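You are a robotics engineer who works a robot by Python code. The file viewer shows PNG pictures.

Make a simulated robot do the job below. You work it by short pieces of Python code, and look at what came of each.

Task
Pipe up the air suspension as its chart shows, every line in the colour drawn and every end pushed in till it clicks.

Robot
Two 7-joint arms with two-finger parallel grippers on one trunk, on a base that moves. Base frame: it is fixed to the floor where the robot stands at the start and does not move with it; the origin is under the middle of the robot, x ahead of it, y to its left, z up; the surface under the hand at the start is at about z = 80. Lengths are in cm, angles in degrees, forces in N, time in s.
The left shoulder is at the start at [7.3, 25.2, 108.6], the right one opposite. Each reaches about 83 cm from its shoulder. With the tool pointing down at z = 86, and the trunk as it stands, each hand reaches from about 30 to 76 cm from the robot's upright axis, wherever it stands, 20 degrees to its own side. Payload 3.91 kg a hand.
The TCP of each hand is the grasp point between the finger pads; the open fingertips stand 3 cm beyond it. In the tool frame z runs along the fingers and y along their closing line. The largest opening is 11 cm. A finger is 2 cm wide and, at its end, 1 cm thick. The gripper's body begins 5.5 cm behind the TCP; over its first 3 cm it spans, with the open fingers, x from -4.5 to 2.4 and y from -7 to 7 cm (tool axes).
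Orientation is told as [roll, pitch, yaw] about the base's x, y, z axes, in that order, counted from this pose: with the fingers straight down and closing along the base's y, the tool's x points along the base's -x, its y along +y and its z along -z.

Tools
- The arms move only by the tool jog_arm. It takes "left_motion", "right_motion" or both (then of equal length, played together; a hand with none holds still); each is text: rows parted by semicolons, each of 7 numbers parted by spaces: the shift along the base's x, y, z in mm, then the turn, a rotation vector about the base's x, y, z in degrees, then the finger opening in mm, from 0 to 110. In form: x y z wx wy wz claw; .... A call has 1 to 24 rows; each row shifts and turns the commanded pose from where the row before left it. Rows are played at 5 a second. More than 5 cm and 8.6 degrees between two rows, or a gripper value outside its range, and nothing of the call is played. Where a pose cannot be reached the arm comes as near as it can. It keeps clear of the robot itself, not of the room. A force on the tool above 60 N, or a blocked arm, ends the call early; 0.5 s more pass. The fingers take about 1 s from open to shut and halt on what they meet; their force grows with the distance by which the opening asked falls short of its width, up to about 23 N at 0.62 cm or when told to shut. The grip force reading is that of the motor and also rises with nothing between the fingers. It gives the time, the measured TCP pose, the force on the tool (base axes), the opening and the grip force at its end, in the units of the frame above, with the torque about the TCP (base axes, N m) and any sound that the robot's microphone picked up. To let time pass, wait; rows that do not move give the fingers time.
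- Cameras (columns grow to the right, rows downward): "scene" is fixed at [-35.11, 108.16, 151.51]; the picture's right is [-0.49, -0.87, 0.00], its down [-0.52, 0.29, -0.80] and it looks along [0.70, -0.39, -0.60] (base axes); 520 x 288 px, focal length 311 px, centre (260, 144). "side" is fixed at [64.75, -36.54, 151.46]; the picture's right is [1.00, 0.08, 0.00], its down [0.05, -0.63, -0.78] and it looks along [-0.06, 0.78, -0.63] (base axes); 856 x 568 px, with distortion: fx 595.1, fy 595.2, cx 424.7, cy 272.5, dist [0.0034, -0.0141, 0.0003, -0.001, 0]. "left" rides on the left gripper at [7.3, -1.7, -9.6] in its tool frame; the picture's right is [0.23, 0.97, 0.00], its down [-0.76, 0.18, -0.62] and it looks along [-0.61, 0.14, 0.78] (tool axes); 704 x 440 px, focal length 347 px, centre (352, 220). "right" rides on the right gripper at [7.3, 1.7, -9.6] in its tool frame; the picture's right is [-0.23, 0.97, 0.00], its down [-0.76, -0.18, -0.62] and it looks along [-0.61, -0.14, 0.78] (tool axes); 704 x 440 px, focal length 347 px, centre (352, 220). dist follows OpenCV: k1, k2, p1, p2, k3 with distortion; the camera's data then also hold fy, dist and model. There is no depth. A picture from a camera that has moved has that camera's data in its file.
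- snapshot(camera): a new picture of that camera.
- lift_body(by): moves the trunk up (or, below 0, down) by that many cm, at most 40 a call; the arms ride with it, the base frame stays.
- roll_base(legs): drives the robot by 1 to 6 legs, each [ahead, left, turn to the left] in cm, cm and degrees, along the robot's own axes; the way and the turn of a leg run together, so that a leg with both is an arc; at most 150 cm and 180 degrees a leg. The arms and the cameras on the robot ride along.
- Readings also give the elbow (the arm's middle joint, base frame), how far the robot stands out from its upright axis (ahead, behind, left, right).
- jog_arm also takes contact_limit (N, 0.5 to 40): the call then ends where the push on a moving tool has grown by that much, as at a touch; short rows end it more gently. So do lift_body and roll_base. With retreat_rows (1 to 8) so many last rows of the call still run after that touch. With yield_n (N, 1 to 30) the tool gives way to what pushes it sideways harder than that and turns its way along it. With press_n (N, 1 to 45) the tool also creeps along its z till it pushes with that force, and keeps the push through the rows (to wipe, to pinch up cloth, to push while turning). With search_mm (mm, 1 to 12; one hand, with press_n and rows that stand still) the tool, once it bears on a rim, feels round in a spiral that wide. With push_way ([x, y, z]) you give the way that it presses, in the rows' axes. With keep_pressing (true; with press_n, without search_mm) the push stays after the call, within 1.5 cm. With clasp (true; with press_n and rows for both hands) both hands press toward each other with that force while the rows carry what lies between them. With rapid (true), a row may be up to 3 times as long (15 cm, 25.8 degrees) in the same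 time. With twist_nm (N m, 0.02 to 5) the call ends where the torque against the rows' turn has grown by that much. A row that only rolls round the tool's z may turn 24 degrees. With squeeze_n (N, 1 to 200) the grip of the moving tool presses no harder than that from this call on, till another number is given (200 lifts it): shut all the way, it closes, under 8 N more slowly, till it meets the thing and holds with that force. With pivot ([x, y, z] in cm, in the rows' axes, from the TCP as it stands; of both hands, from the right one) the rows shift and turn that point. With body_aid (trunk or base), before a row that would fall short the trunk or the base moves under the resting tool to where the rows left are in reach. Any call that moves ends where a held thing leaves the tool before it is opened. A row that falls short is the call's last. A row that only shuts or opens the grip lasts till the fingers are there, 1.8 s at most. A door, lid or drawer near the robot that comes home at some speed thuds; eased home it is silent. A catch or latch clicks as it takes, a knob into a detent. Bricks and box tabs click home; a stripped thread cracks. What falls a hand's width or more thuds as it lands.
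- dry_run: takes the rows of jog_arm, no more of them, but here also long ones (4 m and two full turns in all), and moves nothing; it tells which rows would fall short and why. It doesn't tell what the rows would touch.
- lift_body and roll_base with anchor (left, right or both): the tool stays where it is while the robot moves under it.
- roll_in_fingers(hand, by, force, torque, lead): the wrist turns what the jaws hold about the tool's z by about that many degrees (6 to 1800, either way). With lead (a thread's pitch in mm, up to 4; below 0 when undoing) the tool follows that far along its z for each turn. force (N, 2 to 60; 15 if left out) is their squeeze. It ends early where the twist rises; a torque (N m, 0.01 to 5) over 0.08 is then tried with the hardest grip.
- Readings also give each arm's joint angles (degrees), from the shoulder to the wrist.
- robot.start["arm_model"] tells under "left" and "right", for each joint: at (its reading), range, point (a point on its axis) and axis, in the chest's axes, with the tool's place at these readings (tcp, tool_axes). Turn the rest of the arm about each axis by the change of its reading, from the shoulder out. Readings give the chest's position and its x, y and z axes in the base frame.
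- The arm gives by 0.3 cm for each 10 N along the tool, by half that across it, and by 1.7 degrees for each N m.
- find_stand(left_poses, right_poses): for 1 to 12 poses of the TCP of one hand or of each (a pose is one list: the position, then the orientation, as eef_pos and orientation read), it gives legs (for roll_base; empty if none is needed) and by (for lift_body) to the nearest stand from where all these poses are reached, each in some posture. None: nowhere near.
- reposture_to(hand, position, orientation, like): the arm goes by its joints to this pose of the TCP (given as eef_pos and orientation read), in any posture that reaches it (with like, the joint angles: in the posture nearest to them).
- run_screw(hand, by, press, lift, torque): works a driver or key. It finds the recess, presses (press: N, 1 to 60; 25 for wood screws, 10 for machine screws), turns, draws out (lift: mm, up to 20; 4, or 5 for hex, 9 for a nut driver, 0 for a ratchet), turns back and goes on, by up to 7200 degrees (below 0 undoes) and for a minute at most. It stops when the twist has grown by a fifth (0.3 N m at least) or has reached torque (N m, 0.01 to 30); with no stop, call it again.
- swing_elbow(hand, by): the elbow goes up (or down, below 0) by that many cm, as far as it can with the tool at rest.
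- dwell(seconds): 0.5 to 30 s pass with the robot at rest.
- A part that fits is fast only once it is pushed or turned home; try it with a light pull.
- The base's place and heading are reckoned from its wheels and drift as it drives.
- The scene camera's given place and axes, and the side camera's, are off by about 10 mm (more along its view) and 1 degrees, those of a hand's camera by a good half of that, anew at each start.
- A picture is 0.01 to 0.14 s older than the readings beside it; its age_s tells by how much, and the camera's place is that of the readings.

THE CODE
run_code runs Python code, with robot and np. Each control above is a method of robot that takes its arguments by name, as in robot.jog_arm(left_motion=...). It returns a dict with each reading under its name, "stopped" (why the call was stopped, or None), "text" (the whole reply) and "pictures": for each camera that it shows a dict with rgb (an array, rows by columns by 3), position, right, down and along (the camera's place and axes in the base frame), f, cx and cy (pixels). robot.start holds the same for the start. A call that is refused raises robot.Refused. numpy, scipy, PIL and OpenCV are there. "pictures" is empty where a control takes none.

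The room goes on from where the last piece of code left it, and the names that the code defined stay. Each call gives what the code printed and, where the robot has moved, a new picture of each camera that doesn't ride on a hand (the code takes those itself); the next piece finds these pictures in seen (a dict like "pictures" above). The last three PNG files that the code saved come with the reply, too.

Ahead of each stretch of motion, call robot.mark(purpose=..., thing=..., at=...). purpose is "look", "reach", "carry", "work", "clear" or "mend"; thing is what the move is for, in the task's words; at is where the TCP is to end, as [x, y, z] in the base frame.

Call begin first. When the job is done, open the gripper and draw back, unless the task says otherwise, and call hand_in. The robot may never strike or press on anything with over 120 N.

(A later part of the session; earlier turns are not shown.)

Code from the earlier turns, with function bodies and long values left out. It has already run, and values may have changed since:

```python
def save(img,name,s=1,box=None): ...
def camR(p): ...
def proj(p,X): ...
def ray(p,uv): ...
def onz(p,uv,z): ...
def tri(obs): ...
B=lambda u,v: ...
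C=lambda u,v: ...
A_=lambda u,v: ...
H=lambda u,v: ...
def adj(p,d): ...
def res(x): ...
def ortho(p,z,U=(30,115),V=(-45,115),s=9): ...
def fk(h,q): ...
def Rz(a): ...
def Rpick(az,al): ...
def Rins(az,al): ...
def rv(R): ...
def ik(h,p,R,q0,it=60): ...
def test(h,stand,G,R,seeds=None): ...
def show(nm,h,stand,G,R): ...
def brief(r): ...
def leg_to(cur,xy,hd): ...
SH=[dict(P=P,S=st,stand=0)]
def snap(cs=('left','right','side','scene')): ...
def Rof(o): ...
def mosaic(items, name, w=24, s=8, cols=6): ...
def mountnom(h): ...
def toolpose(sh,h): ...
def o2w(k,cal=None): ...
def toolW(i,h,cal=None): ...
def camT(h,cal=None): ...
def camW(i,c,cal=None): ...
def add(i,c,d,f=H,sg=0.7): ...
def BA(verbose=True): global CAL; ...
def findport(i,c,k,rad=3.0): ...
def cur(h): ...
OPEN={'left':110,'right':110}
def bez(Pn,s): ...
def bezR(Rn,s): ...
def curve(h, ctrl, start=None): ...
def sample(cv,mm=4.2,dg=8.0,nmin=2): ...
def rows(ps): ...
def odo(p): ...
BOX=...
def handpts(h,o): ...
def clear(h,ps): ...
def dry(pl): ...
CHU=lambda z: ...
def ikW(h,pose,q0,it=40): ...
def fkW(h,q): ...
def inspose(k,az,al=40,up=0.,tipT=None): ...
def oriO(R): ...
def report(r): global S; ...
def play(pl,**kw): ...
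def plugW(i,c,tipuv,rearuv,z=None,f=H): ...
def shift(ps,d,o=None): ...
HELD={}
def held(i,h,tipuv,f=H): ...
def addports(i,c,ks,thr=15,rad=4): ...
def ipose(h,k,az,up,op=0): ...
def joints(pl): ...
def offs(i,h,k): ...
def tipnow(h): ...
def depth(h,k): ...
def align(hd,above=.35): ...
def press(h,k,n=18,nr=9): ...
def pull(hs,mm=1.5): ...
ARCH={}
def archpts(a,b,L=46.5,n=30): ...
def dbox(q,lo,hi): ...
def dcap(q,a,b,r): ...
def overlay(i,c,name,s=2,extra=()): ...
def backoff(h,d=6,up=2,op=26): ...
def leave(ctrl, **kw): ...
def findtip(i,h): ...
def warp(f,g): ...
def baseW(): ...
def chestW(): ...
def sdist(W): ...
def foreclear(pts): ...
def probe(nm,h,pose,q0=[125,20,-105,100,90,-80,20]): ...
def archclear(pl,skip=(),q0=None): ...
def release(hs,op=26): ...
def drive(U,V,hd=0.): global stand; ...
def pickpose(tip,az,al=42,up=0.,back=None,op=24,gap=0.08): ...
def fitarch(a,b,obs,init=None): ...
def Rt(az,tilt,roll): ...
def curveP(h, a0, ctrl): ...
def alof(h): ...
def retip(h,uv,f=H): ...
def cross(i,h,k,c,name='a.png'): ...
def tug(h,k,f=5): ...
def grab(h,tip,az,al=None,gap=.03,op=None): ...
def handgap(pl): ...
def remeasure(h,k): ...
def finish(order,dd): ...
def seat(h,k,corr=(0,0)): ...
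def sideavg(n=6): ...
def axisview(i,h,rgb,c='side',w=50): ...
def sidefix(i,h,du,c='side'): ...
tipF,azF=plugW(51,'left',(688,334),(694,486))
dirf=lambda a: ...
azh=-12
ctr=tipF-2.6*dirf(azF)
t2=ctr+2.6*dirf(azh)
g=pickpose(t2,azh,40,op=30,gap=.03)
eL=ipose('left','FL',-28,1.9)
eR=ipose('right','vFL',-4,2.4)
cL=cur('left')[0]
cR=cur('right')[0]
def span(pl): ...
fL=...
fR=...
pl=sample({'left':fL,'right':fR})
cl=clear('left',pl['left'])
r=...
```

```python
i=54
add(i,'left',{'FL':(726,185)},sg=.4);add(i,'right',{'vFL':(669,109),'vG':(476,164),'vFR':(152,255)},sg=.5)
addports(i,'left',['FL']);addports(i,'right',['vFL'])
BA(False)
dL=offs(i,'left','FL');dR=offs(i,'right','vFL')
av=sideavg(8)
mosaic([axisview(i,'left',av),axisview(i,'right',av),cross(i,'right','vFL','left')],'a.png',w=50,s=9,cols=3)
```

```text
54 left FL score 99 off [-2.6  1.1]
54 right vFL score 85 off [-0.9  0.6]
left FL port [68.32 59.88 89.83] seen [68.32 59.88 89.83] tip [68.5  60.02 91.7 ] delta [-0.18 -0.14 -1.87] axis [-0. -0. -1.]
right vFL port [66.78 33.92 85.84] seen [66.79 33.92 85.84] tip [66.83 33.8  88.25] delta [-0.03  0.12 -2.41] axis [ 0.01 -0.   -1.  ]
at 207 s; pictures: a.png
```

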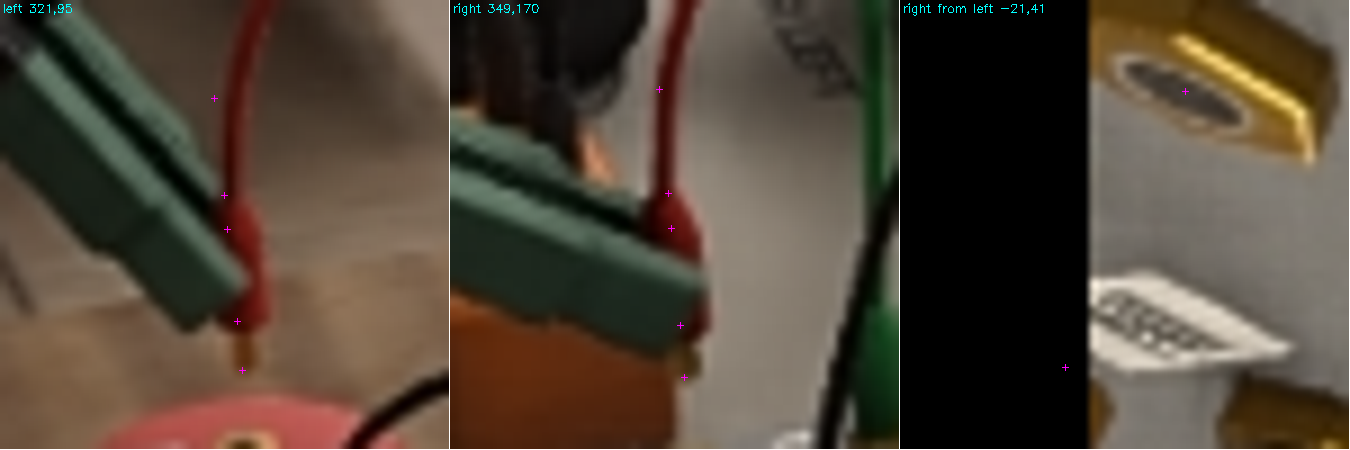

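```python
it=[]
for h,k in (('left','FL'),('right','vFL')):
    lab,_,c,m=cross(i,h,k,'side');it.append((lab,av,c,m));print(m)
mosaic(it,'a.png',w=32,s=20,cols=2)
```

```text
[array([347.9, 136.2]), array([348.04, 144.33])]
[array([375.09, 211.92]), array([375.53, 222.1 ])]
at 207 s; pictures: a.png
```

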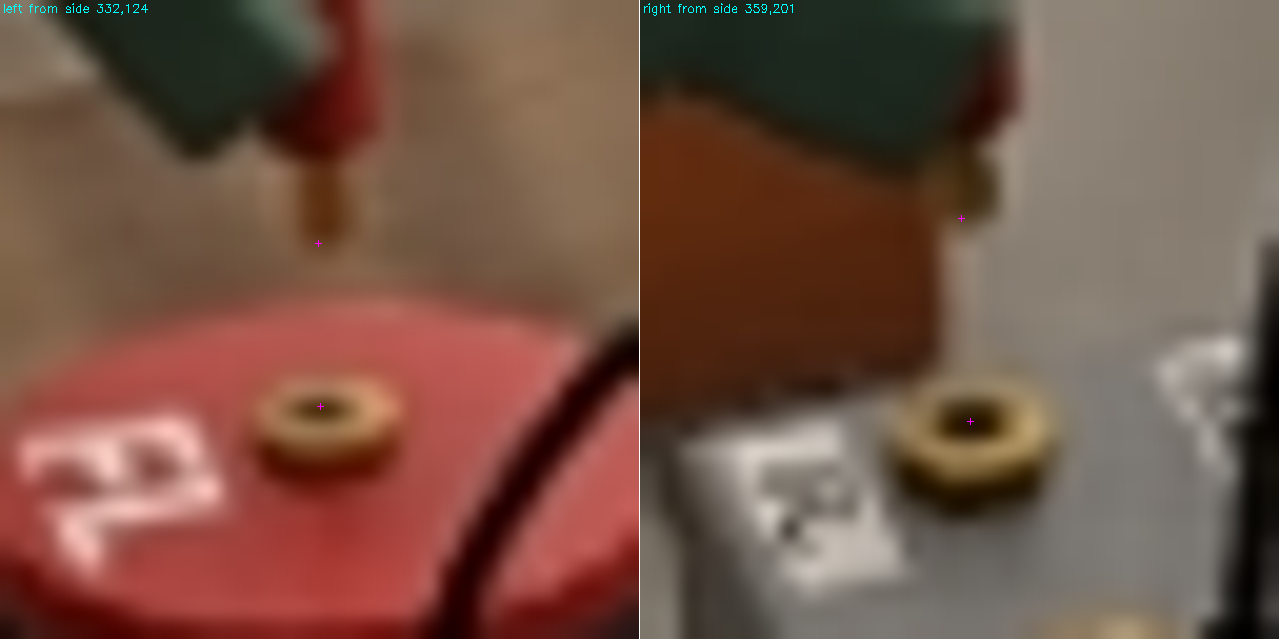

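```python
sidefix(i,'right',.2);dR=offs(i,'right','vFL')
ok=finish([('left','FL'),('right','vFL')],{'left':dL,'right':dR});print(ok)
snap();i=len(SH)-1
save(SH[i]['P']['left']['rgb'],'a.png',2);save(SH[i]['P']['right']['rgb'],'b.png',2)
```

```text
sidefix right 0.04
right vFL port [66.78 33.92 85.84] seen [66.79 33.92 85.84] tip [66.86 33.8  88.25] delta [-0.07  0.13 -2.41] axis [ 0.01 -0.   -1.  ]
t 207.6 stopped: None ["left joints allow a turn about the tool's z of: [280.0, -170.0]", "right joints allow a turn about the tool's z of: [90.0, -290.0]"]
  left [66.59 60.86 94.72] F [-0.21  0.53  0.2 ] w 1.19 g 23.3 q [ 99  19 -64 110  44 -89  49]
  right [64.21 34.24 90.14] F [-0.45 -0.02 -0.1 ] w 1.17 g 23.3 q [ 126   62 -113  135   20  -72   96]
shot 55
  remeasure left FL score 107 by reading [ 0.01 -0.02 -0.49] corr [0.01 0.  ]
t 210.2 stopped: None ["left joints allow a turn about the tool's z of: [290.0, -170.0]", 'heard: snap']
  left [66.43 60.93 92.86] F [-2.87  2.67 23.  ] w 1.15 g 23.8 q [ 96  20 -65 112  40 -86  50]
  right [64.08 34.23 90.14] F [0.98 0.99 0.7 ] w 1.17 g 22.6 q [ 126   62 -113  135   20  -72   96]
  tip - port FL [-0.02  0.02 -1.33]
  mean F [-1.02, 0.71, 12.81]
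  SNAP
t 211.3 stopped: None ["left joints allow a turn about the tool's z of: [280.0, -170.0]"]
  left [66.4  60.91 92.92] F [-0.9  -0.81 -2.8 ] w 1.15 g 23.1 q [ 97  19 -65 111  42 -87  49]
  right [64.23 34.11 90.24] F [ 1.02  0.1  -0.3 ] w 1.17 g 23.1 q [ 126   62 -113  135   20  -72   96]
t 212.0 stopped: None ["left joints allow a turn about the tool's z of: [280.0, -170.0]"]
  left [66.43 60.9  92.94] F [-1.83  0.8  -8.3 ] w 1.15 g 23.2 q [ 97  19 -65 110  42 -88  49]
  right [64.25 34.11 90.22] F [-0.98 -0.01 -0.3 ] w 1.17 g 22.7 q [ 126   62 -113  135   20  -72   96]
  tip - port FL [-0.19  0.06 -1.33]
  PULL -7.23 held
shot 56
  remeasure right vFL score 49 by reading [-0.08 -0.01 -0.44] corr [-0.05 -0.03]
t 212.5 stopped: None ["right joints allow a turn about the tool's z of: [90.0, -290.0]"]
  left [66.44 60.9  92.95] F [-2.06  0.79 -9.9 ] w 1.15 g 22.7 q [ 97  19 -65 110  42 -88  49]
  right [64.26 34.03 90.02] F [-0.11  1.25  0.3 ] w 1.17 g 22.9 q [ 126   62 -113  135   19  -72   96]
t 215.2 stopped: None ["right joints allow a turn about the tool's z of: [180.0, -290.0]", 'heard: snap']
  left [66.43 60.73 93.05] F [ 1.09 -1.24 -9.9 ] w 1.15 g 23.4 q [ 97  19 -65 110  42 -87  49]
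  right [64.17 34.15 88.25] F [-1.95 -1.22 22.5 ] w 1.18 g 23.1 q [ 122   61 -113  134   13  -72   99]
  tip - port vFL [ 0.13  0.08 -1.43]
  mean F [-2.11, -1.38, 13.8]
  SNAP
t 216.3 stopped: None ["right joints allow a turn about the tool's z of: [180.0, -290.0]"]
  left [66.46 60.71 93.07] F [-3.2   0.42 -7.1 ] w 1.15 g 22.8 q [ 97  19 -64 110  42 -88  49]
  right [64.4  34.07 88.32] F [ 1.83  1.93 -5.6 ] w 1.18 g 23.1 q [ 123   62 -113  134   17  -71   97]
  tip - port vFL [ 0.21  0.02 -1.46]
  PULL -5.13 held
True
shot 57
at 216 s; pictures: scene, side, a.png, b.png
```

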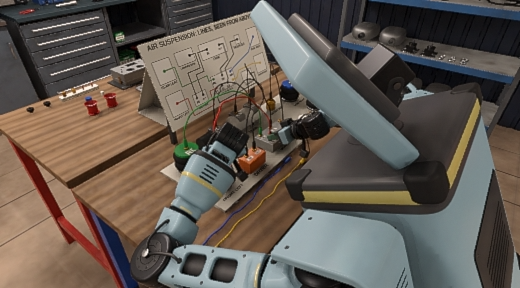

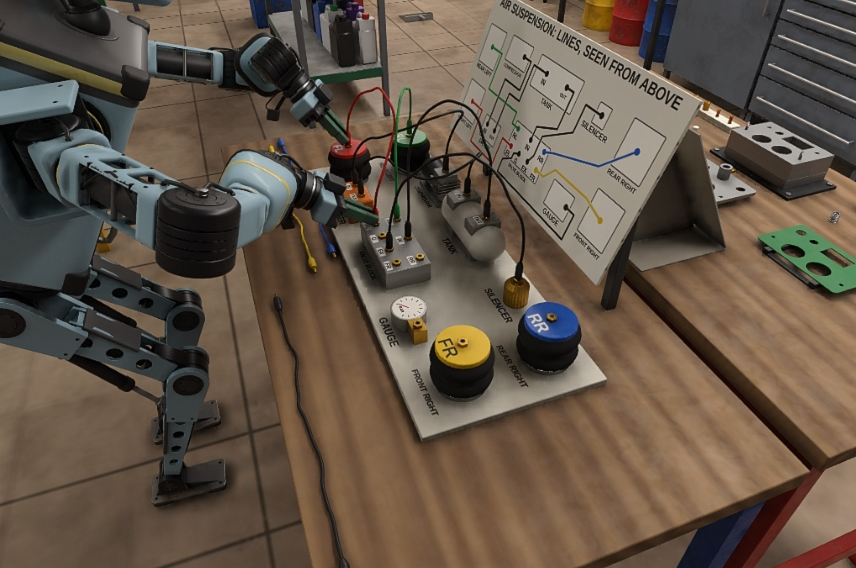

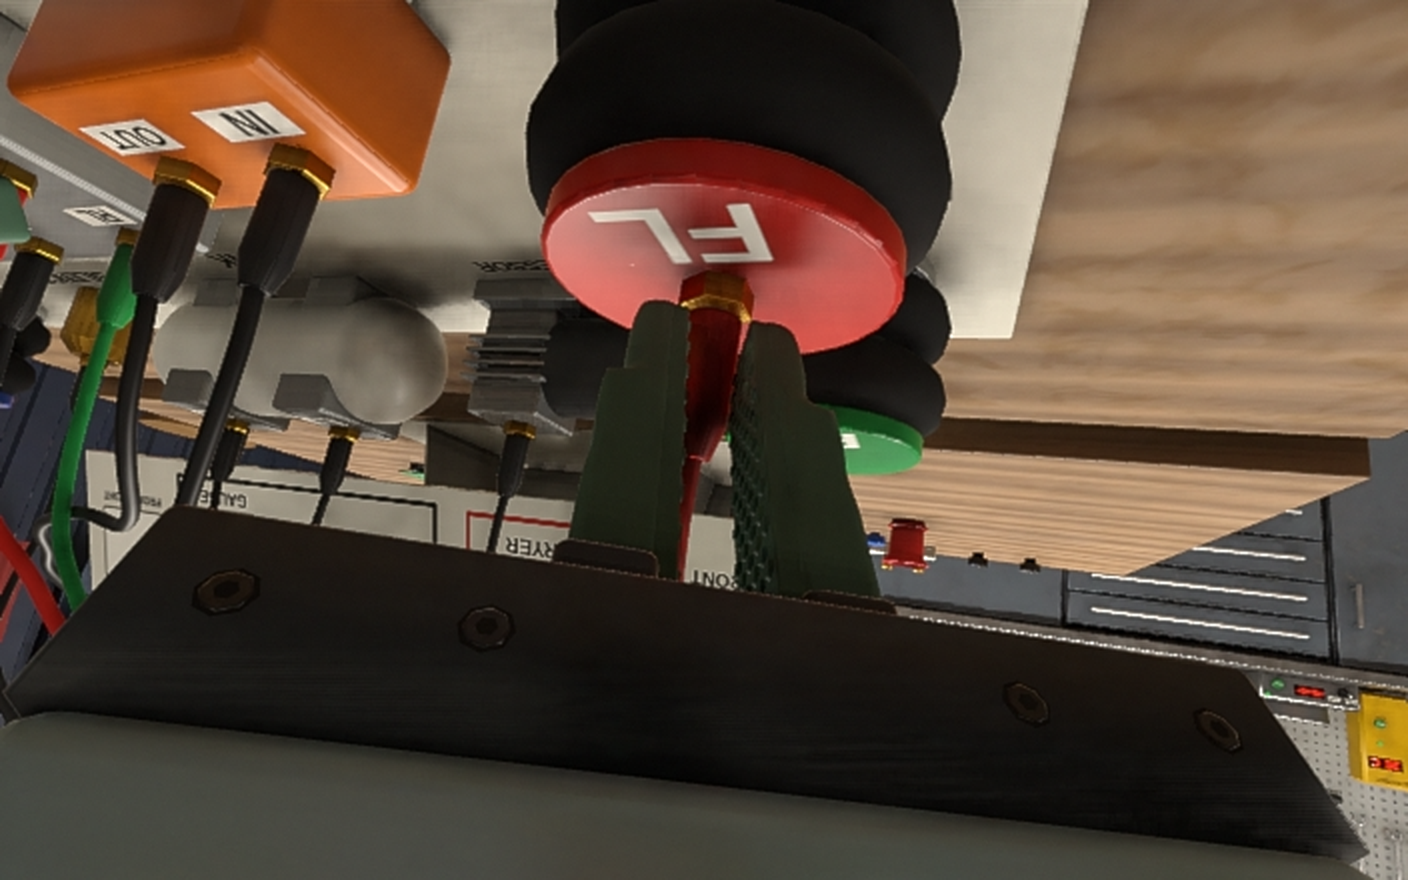

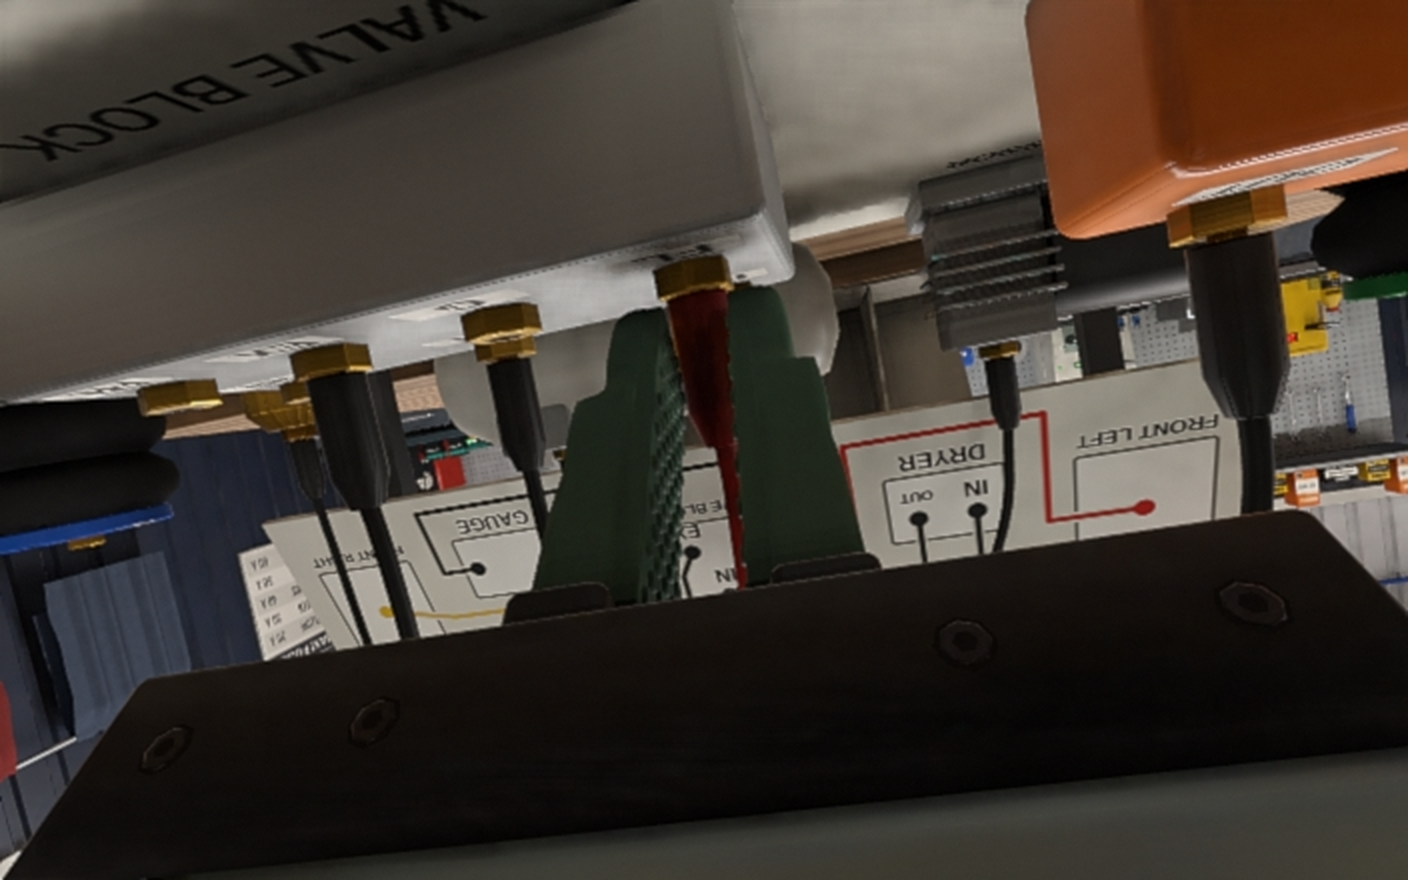

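```python
ARCH['R']=archpts('FL','vFL')
av=sideavg(8)
save(av,'a.png',10,(290,225,360,285))
print(plugW(52,'right',(1168,366),(1036,388)));print(plugW(52,'right',(1086,311),(947,332)))
q=camW(57,'side')
for z in (80.1,80.7,81.0):
    print(z,[proj(q,np.array([u,v_,z]))[0] for u,v_ in((59.4,30),(59.4,36),(59.4,42))])
```

```text
plug [56.14 87.58 80.71] len 4.53 az 89.7
(array([56.14, 87.58, 80.71]), np.float64(89.66072178249019))
plug [53.23 84.44 80.71] len 4.58 az 87.8
(array([53.23, 84.44, 80.71]), np.float64(87.77139493659243))
80.1 [array([346.31, 265.43]), array([338.9 , 247.98]), array([332.02, 231.78])]
80.7 [array([346.01, 262.98]), array([338.59, 245.57]), array([331.69, 229.4 ])]
81.0 [array([345.86, 261.74]), array([338.43, 244.35]), array([331.53, 228.2 ])]
at 216 s; pictures: a.png
```

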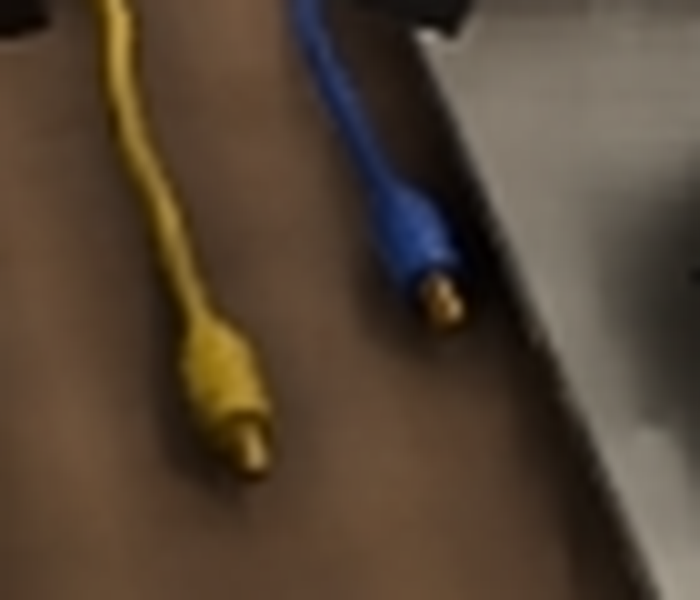

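```python
f10=lambda u,v_:(290+u/10,225+v_/10)
tB,azB=plugW(57,'side',(449,320),(388,190),f=f10);tY,azY=plugW(57,'side',(257,468),(201,322),f=f10)
for uv in((420,45),(530,325),(640,570)):
    print([onz(q,f10(*uv),z) for z in(80.7,81.0,81.3)])
print('bottom',[onz(q,f10(*uv),80.11) for uv in((520,390),(580,550))])
q2=camW(52,'right')
for uv in((100,590),(300,558),(540,523)):
    print([onz(q2,H(*uv),z) for z in(80.11,80.7,81.0,81.3)])
save(SH[52]['P']['right']['rgb'],'a.png',5,(0,220,290,330))
for j in range(len(SH)):
    for c in('left','right'):
        if c in SH[j]['P']:
            qq=camW(j,c);d=tB-qq['position']
            if d@qq['along']>0:
                u=proj(qq,tB)[0]
                if 0<u[0]<704 and 0<u[1]<260 and np.linalg.norm(d)<45:print(j,c,u,round(np.linalg.norm(d)),qq['position'])
```

```text
plug [57.84 32.59 80.71] len 4.61 az -88.1
plug [53.4  29.41 80.71] len 4.85 az -89.1
[array([59.45, 41.94, 80.7 ]), array([59.38, 41.51, 81.  ]), array([59.32, 41.07, 81.3 ])]
[array([59.28, 31.89, 80.7 ]), array([59.21, 31.49, 81.  ]), array([59.15, 31.1 , 81.3 ])]
[array([59.38, 23.94, 80.7 ]), array([59.31, 23.58, 81.  ]), array([59.25, 23.23, 81.3 ])]
bottom [array([58.73, 30.72, 80.11]), array([58.61, 25.61, 80.11])]
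[array([59.05, 40.85, 80.11]), array([58.52, 41.76, 80.7 ]), array([58.25, 42.23, 81.  ]), array([57.98, 42.69, 81.3 ])]
[array([59.08, 51.29, 80.11]), array([58.55, 51.91, 80.7 ]), array([58.28, 52.23, 81.  ]), array([58.01, 52.55, 81.3 ])]
[array([59.31, 62.7 , 80.11]), array([58.78, 63.01, 80.7 ]), array([58.5 , 63.17, 81.  ]), array([58.23, 63.33, 81.3 ])]
0 left [379.7  115.98] 39 [ 43.56  32.64 116.95]
1 right [391.66  58.37] 41 [ 47.32  30.31 120.47]
31 right [188.17 203.28] 27 [ 43.6   36.6  103.58]
32 right [ 88.51 194.87] 21 [43.57 38.49 94.77]
33 right [134.61  77.42] 26 [ 44.1   31.07 102.15]
at 216 s; pictures: a.png
```

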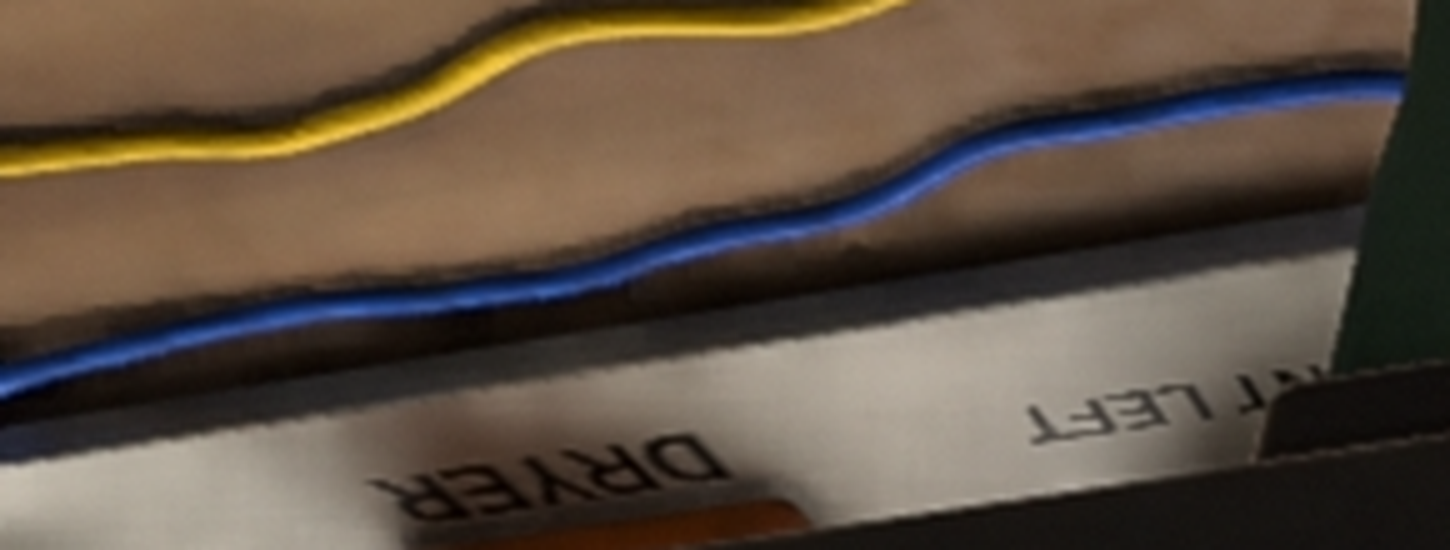

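```python
f5=lambda u,v_:(u/5,220+v_/5)
for a,b in(((0,432),(0,465)),((700,320),(700,360)),((1360,203),(1360,250))):
    print('bottom',onz(q2,f5(*a),80.11),'top',[onz(q2,f5(*b),z) for z in(80.7,80.9,81.1)])
save(SH[32]['P']['right']['rgb'],'a.png',6,(0,130,200,260));save(SH[33]['P']['right']['rgb'],'b.png',6,(60,10,260,140))
```

```text
bottom [59.48 34.88 80.11] top [array([59.79, 35.12, 80.7 ]), array([59.59, 35.5 , 80.9 ]), array([59.4 , 35.87, 81.1 ])]
bottom [59.5  50.01 80.11] top [array([59.93, 50.04, 80.7 ]), array([59.74, 50.27, 80.9 ]), array([59.54, 50.5 , 81.1 ])]
bottom [59.25 62.91 80.11] top [array([59.79, 62.82, 80.7 ]), array([59.6 , 62.92, 80.9 ]), array([59.41, 63.03, 81.1 ])]
at 216 s; pictures: a.png, b.png
```

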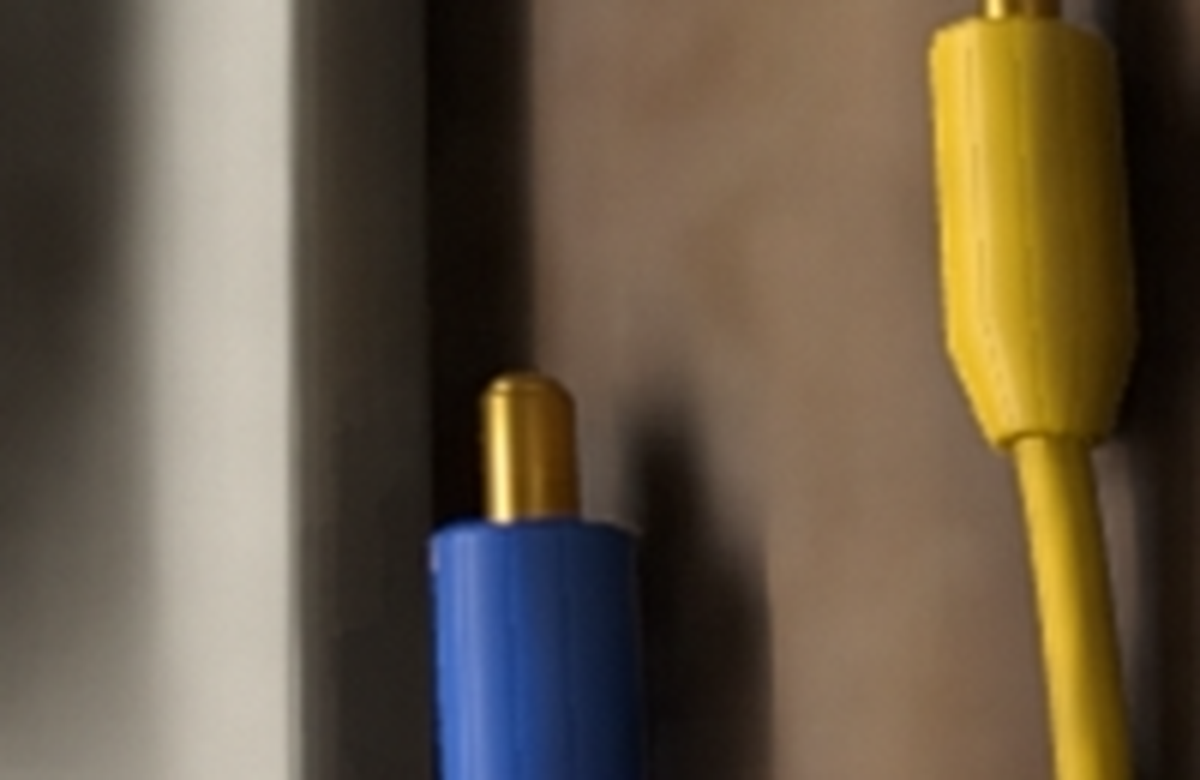

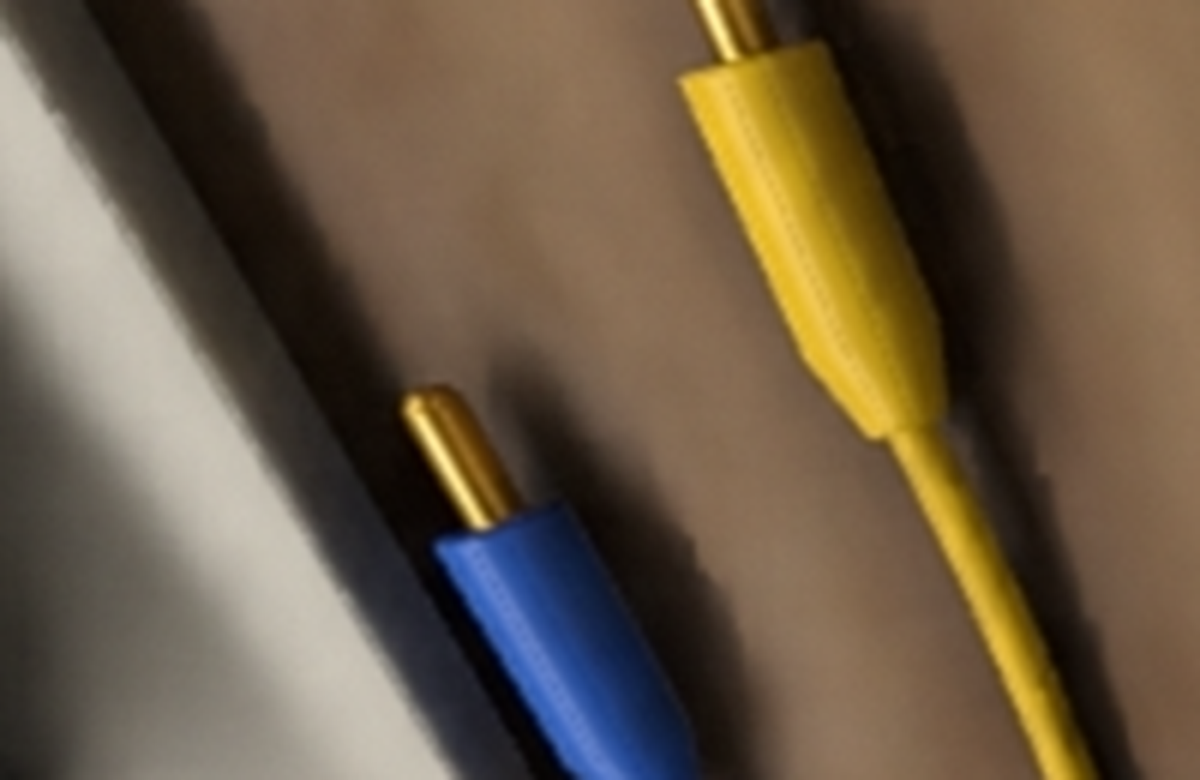

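```python
BOX[1]=('board',59.35,90,-12.7,67.4,81.1)
f6=lambda u,v_:(u/6,130+v_/6);f6b=lambda u,v_:(60+u/6,10+v_/6)
print(plugW(32,'right',(527,378),(545,780),f=f6),[onz(camW(32,'right'),f6(*uv),z) for uv,z in(((430,450),80.11),((297,450),81.1))])
print(plugW(33,'right',(428,392),(640,780),f=f6b),[onz(camW(33,'right'),f6b(*uv),z) for uv,z in(((372,490),80.11),((300,510),81.1))])
tBL,azBL=plugW(52,'right',(1168,366),(1036,388))
for az in(-88,-84,-80,-76):
    g=pickpose(tB-2.6*dirf(azB)+2.6*dirf(az),az,42,op=20,gap=.03)
    print(az,np.round(g[0],1),clear('right',[shift(g,[-.3,0,1.3])]),clear('right',[shift(g,[-1.3,0,0])]))
probe('blueR','right',g,[100,40,-100,100,60,-60,-100]);probe('blueL','left',pickpose(tBL,90,42),[100,40,-100,100,60,-60,100])
```

```text
plug [57.88 32.49 80.71] len 3.25 az -88.3
(array([57.88, 32.49, 80.71]), np.float64(-88.32230230191054)) [array([59.42, 32.69, 80.11]), array([59.55, 32.86, 81.1 ])]
plug [57.97 32.45 80.71] len 4.06 az -89.9
(array([57.97, 32.45, 80.71]), np.float64(-89.89951348191123)) [array([59.47, 33.21, 80.11]), array([59.59, 33.13, 81.1 ])]
plug [56.14 87.58 80.71] len 4.53 az 89.7
-88 [57.7 36.8 82.9] {'fing': (0.3, 'board', 0), 'body': (-0.7, 'dryer', 0), 'cam': (10.5, 'dryer', 0), 'wrist': (4.7, 'dryer', 0)} {'fing': (0.1, 'table', 0), 'body': (0.3, 'dryer', 0), 'cam': (10.0, 'dryer', 0), 'wrist': (4.4, 'dryer', 0)}
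-84 [57.6 36.8 82.9] {'fing': (0.3, 'board', 0), 'body': (-0.0, 'dryer', 0), 'cam': (10.7, 'dryer', 0), 'wrist': (5.2, 'dryer', 0)} {'fing': (0.1, 'table', 0), 'body': (0.7, 'dryer', 0), 'cam': (10.3, 'dryer', 0), 'wrist': (5.1, 'dryer', 0)}
-80 [57.5 36.8 82.9] {'fing': (0.3, 'board', 0), 'body': (0.6, 'dryer', 0), 'cam': (10.9, 'dryer', 0), 'wrist': (5.8, 'dryer', 0)} {'fing': (0.1, 'table', 0), 'body': (1.3, 'dryer', 0), 'cam': (10.5, 'dryer', 0), 'wrist': (5.9, 'dryer', 0)}
-76 [57.4 36.7 82.9] {'fing': (0.3, 'board', 0), 'body': (0.9, 'dryer', 0), 'cam': (11.2, 'dryer', 0), 'wrist': (6.5, 'dryer', 0)} {'fing': (0.1, 'table', 0), 'body': (1.8, 'dryer', 0), 'cam': (10.8, 'dryer', 0), 'wrist': (6.7, 'dryer', 0)}
blueR      r [ 131   24 -126  114   74 -104  -13] err 0.0 marg 11 elb [ 51.  25. 112.] fore (8.6, 'dryer') (0.5, 'body', 'dryer')
blueL      l [ 131   19 -126  108   87 -104   -3] err 0.0 marg 11 elb [ 51.  95. 113.] fore (8.0, 'FL') (3.2, 'body', 'table')
at 216 s; pictures: none, as the robot has not moved
```

```python
BOX[1]=('board',59.42,90,-12.7,67.4,81.1)
tB=np.array([57.9,32.48,80.71]);azB=-88.7;azH=-78
gR=pickpose(tB-2.6*dirf(azB)+2.6*dirf(azH),azH,42,op=22,gap=.03);hR=shift(gR,[-1.2,0,5.0])
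gL=pickpose(tBL,90,42,op=24,gap=.03);hL=shift(gL,[0,-2.5,6])
cL=cur('left')[0];cR=cur('right')[0];sv=dict(OPEN);OPEN.update(left=26.,right=26.)
def mk():
    bL=backoff('left',7,3)[0];bR=backoff('right',4,3)[0]
    fL=curveP('left',(-28,alof('left'),0),[(bL,(-28,38,0),26),(np.array([56,72,101.]),(10,25,70),26),(hL[0]+[0,-1,6],(85,46,175),24),(hL[0],(90,48,180),24)])
    fR=curveP('right',(-4,alof('right'),0),[(bR,(-6,42,0),26),(np.array([57,34,99.]),(-25,25,-60),26),(hR[0]+[-1,0,6],(azH+3,46,-175),22),(hR[0],(azH,48,-180),22)])
    return sample({'left':fL,'right':fR})
pl=mk();OPEN.update(sv)
r=dry(pl);archclear(pl);handgap(pl)
for h in pl:
    print(h,[round(float(min(dbox((ARCH['R']-p)@R,[-1,-2.9,-5.5],[1,2.9,3]))),1) for p,R,o in pl[h]])
```

```text
left 19 rows {'fing': (0.5, 'FL', 0), 'body': (6.8, 'FL', 0), 'cam': (10.3, 'FL', 0), 'wrist': (8.0, 'FL', 19)}
right 19 rows {'fing': (0.2, 'valve', 0), 'body': (2.4, 'dryer', 19), 'cam': (4.7, 'table', 0), 'wrist': (9.4, 'dryer', 19)}
every row is in reach
left q [ 139   16 -124  109   96 -106   -4] margin (9, 18) q2max 28 err 0.0 fore (10.8, 'FL', 19) {'R': (-0.4, 'fing', 0)}
right q [ 138   24 -125  118   82 -106  -12] margin (6, 4) q2max 64 err 0.0 fore (12.5, 'FL', 19) {'A1': (5.4, 'fing', 0), 'A2': (4.6, 'body', 19), 'A4': (5.9, 'fing', 0), 'A3': (5.5, 'body', 19), 'G': (3.7, 'fing', 0), 'R': (-0.5, 'fing', 0)}
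gap between arms [13, 14, 14, 15, 16, 16, 17, 17, 16, 15, 14, 13, 11, 10, 9, 8, 7, 6, 6, 6]
left [-0.4, 1.6, 4.0, 6.0, 7.8, 9.3, 10.8, 12.3, 13.6, 14.9, 15.9, 16.8, 17.4, 17.6, 17.7, 17.8, 17.9, 18.1, 18.4, 18.7]
right [-0.5, 0.9, 2.0, 3.2, 3.9, 4.5, 5.0, 5.3, 5.4, 5.5, 5.7, 5.8, 6.0, 6.3, 6.5, 6.8, 7.1, 7.3, 7.3, 7.1]
at 216 s; pictures: scene, side
```

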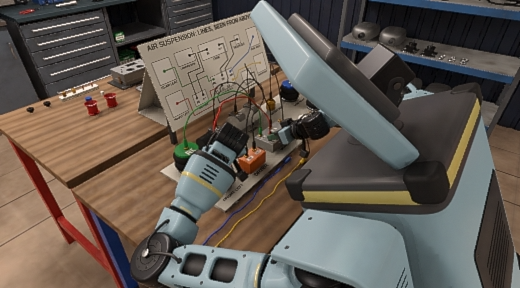

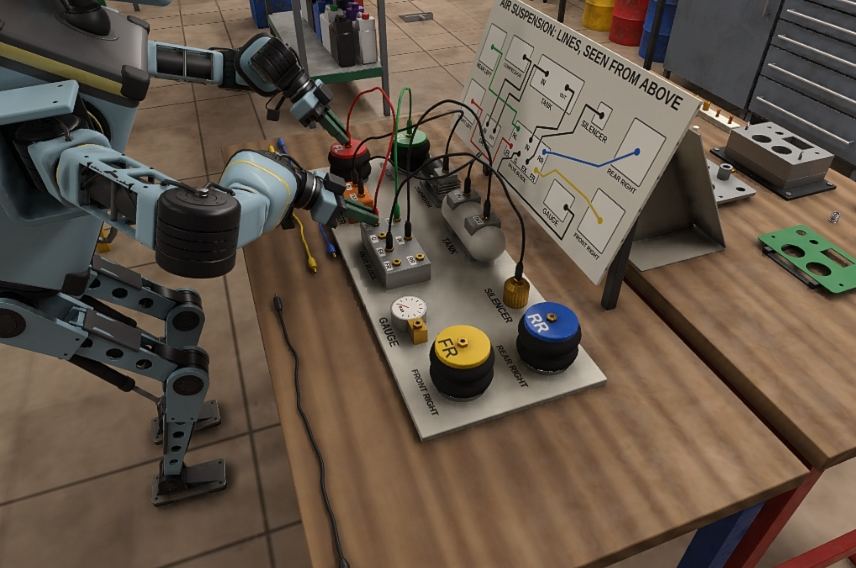

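```python
release(['left','right'])
cL=cur('left')[0];cR=cur('right')[0];hL=shift(gL,[0,-.5,5.5])
pl=mk();r=dry(pl);assert 'every row' in r['text']
robot.mark(purpose='reach',thing='ends of the blue line',at=odo(hR[0]))
r=play(pl)
snap();i=len(SH)-1
save(SH[i]['P']['left']['rgb'],'a.png',2);save(SH[i]['P']['right']['rgb'],'b.png',2)
```

```text
t 218.1 stopped: None ["left joints allow a turn about the tool's z of: [280.0, -170.0]", "right joints allow a turn about the tool's z of: [180.0, -290.0]"]
  left [66.47 60.71 93.08] F [0.34 0.29 0.1 ] w 2.55 g 0.1 q [ 97  19 -64 110  42 -88  49]
  right [64.4  34.05 88.32] F [-0.26 -0.1  -0.2 ] w 2.57 g 0.0 q [ 122   62 -112  133   17  -71   97]
left 19 rows {'fing': (0.5, 'FL', 0), 'body': (6.9, 'FL', 0), 'cam': (10.3, 'FL', 0), 'wrist': (8.4, 'FL', 19)}
right 19 rows {'fing': (0.2, 'valve', 0), 'body': (2.4, 'dryer', 19), 'cam': (4.7, 'table', 0), 'wrist': (9.4, 'dryer', 19)}
every row is in reach
t 222.4 stopped: None ["left joints allow a turn about the tool's z of: [160.0, -180.0]", "right joints allow a turn about the tool's z of: [180.0, -160.0]"]
  left [56.1  83.01 88.6 ] F [ 0.79  0.31 -0.2 ] w 2.49 g 0.0 q [ 139   20 -124  111   93 -106   -5]
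  right [55.96 36.61 88.18] F [ 0.41 -0.07 -0.1 ] w 2.22 g 0.0 q [ 138   25 -124  119   82 -106  -12]
shot 58
at 222 s; pictures: scene, side, a.png, b.png
```

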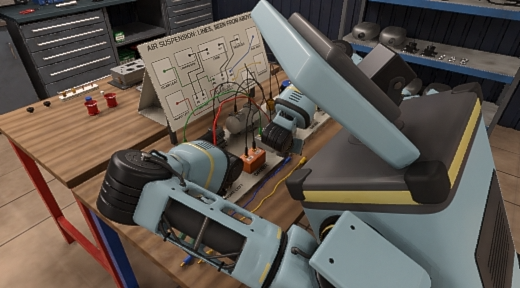

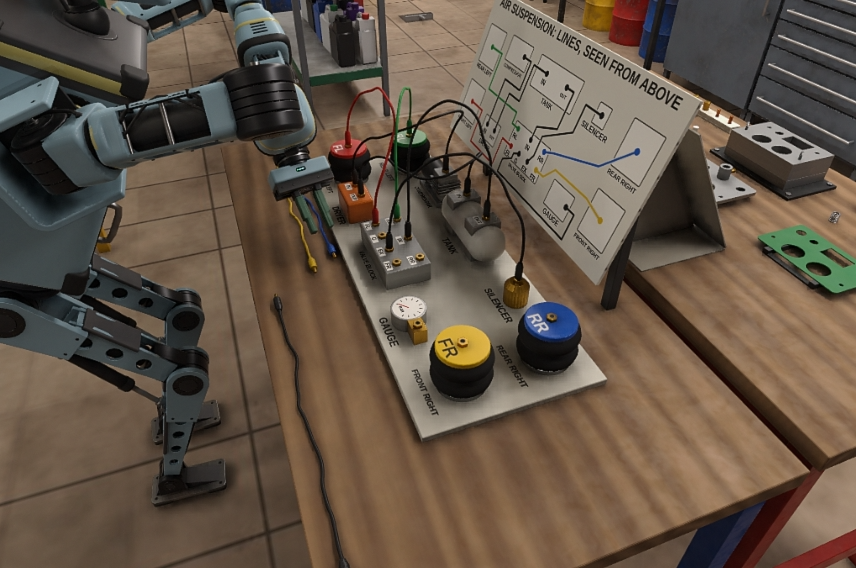

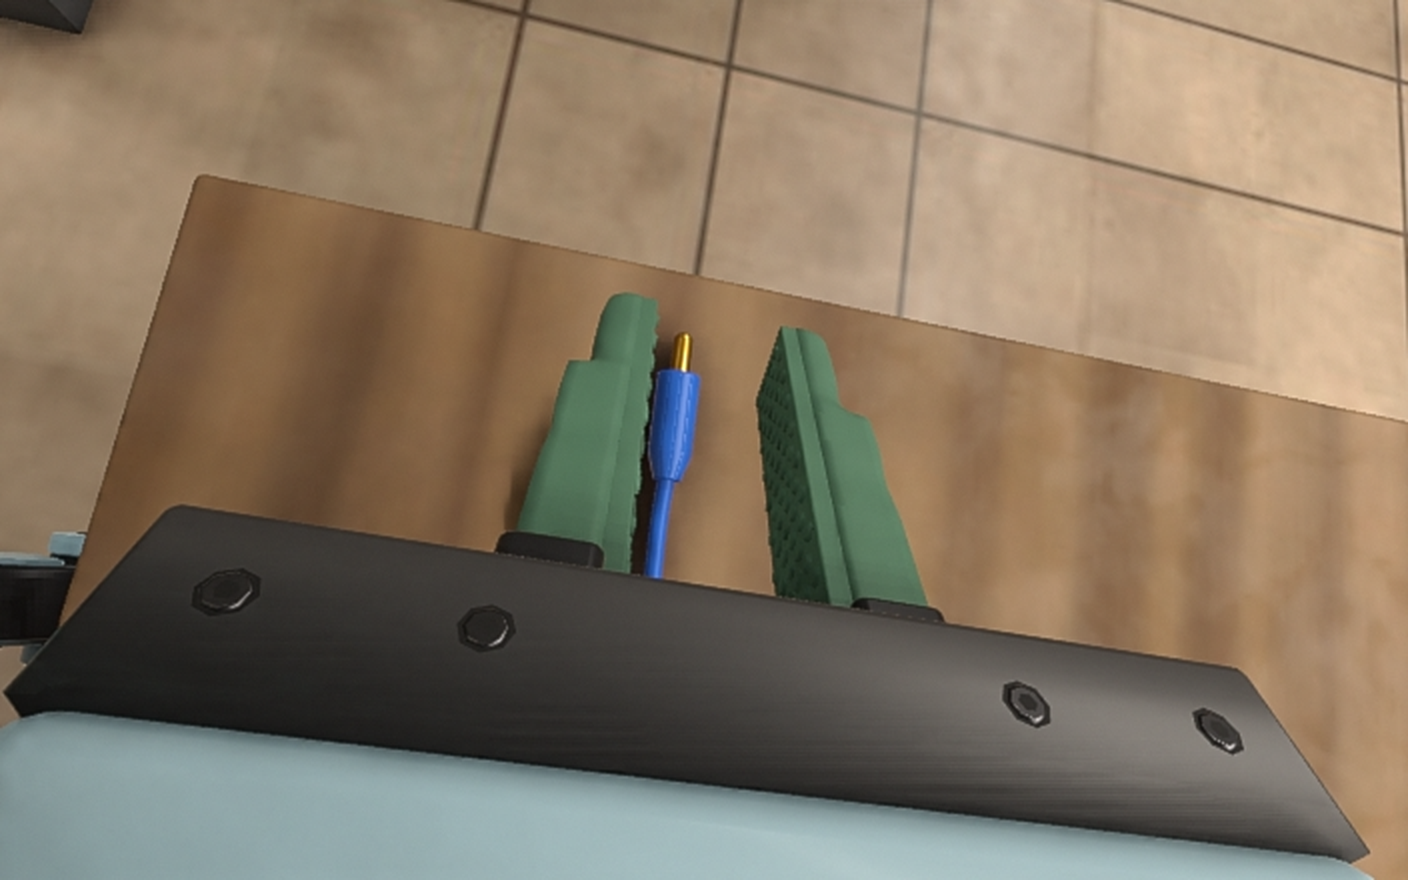

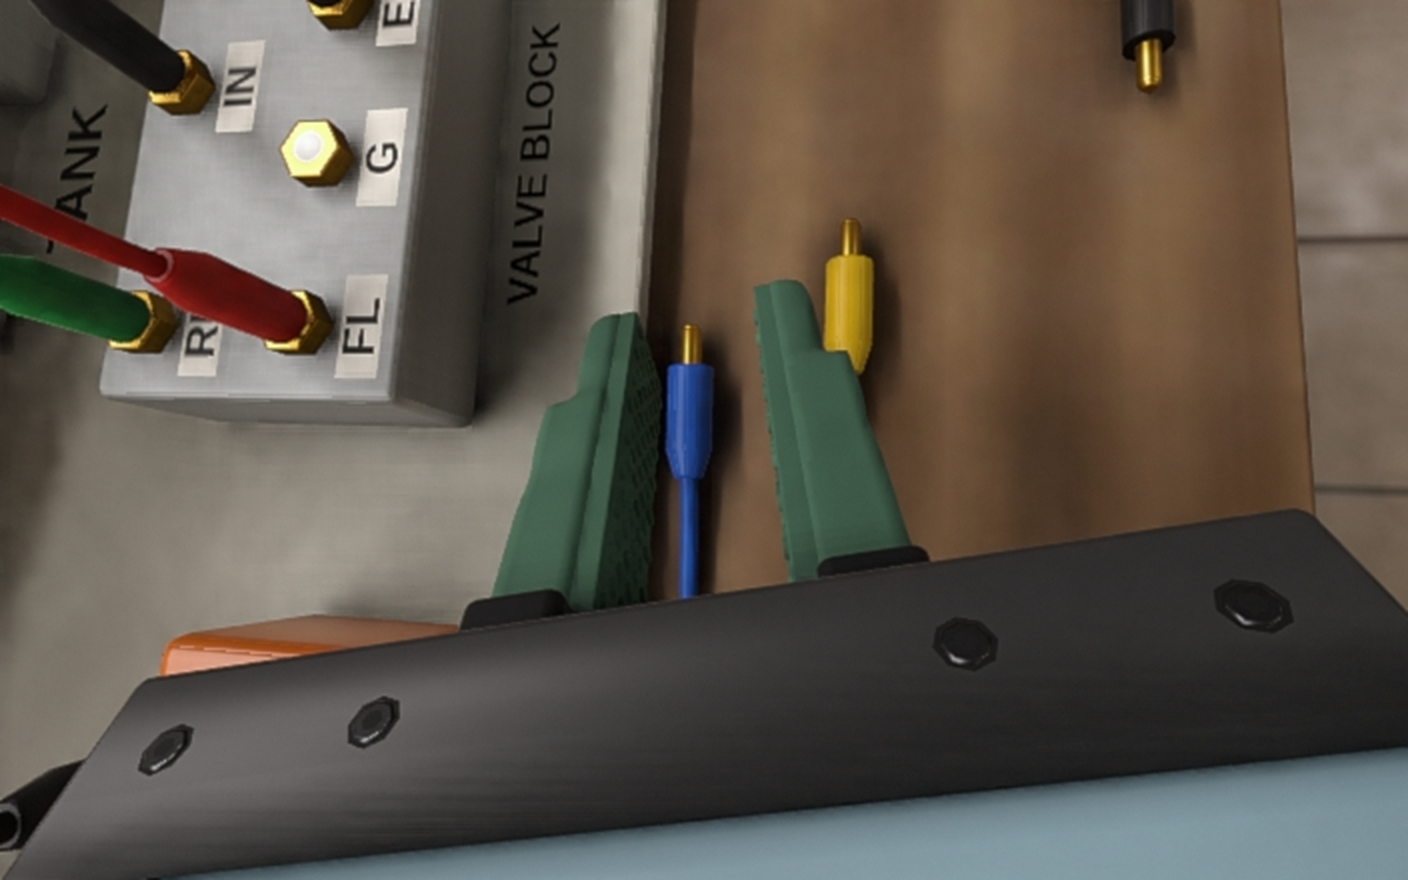

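```python
i=58;q=camW(i,'right')
tB,azB=plugW(i,'right',(691,327),(688,476));tBL,azBL=plugW(i,'left',(683,334),(666,480));tY,azY=plugW(i,'right',(851,221),(849,375))
print('edge top',[onz(q,H(*uv),81.1) for uv in((653,20),(647,140),(640,290))],'bottom',[onz(q,H(*uv),80.11) for uv in((666,20),(659,140),(651,290))])
print('k3L',onz(q,H(1150,90),80.71))
qt=camT('right')
def onx(uv,x=1.):
    r_=ray(qt,H(*uv));return qt['position']+r_*(x-qt['position'][0])/r_[0]
for uv in((637,313),(618,314),(598,318),(588,335),(578,398),(546,408),(755,286),(795,280),(810,298),(822,350),(848,352)):print(uv,onx(uv))
save(SH[i]['P']['right']['rgb'],'a.png',8,(265,120,440,250))
```

```text
plug [57.86 32.53 80.71] len 4.39 az -87.9
plug [55.99 87.5  80.71] len 4.52 az 92.4
plug [53.33 29.33 80.71] len 4.57 az -89.3
edge top [array([59.54, 22.78, 81.1 ]), array([59.47, 26.8 , 81.1 ]), array([59.37, 31.53, 81.1 ])] bottom [array([59.39, 21.99, 80.11]), array([59.36, 26.2 , 80.11]), array([59.3 , 31.17, 80.11])]
k3L [45.26 25.64 80.71]
(637, 313) [ 1.   -1.18  2.8 ]
(618, 314) [ 1.   -1.59  2.92]
(598, 318) [ 1.   -2.01  2.93]
(588, 335) [ 1.   -2.15  2.29]
(578, 398) [ 1.   -2.05  0.11]
(546, 408) [ 1.   -2.61 -0.01]
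(755, 286) [1.   1.24 2.92]
(795, 280) [1.   2.03 2.82]
(810, 298) [1.   2.21 1.98]
(822, 350) [1.   2.18 0.15]
(848, 352) [ 1.    2.57 -0.05]
at 222 s; pictures: a.png
```

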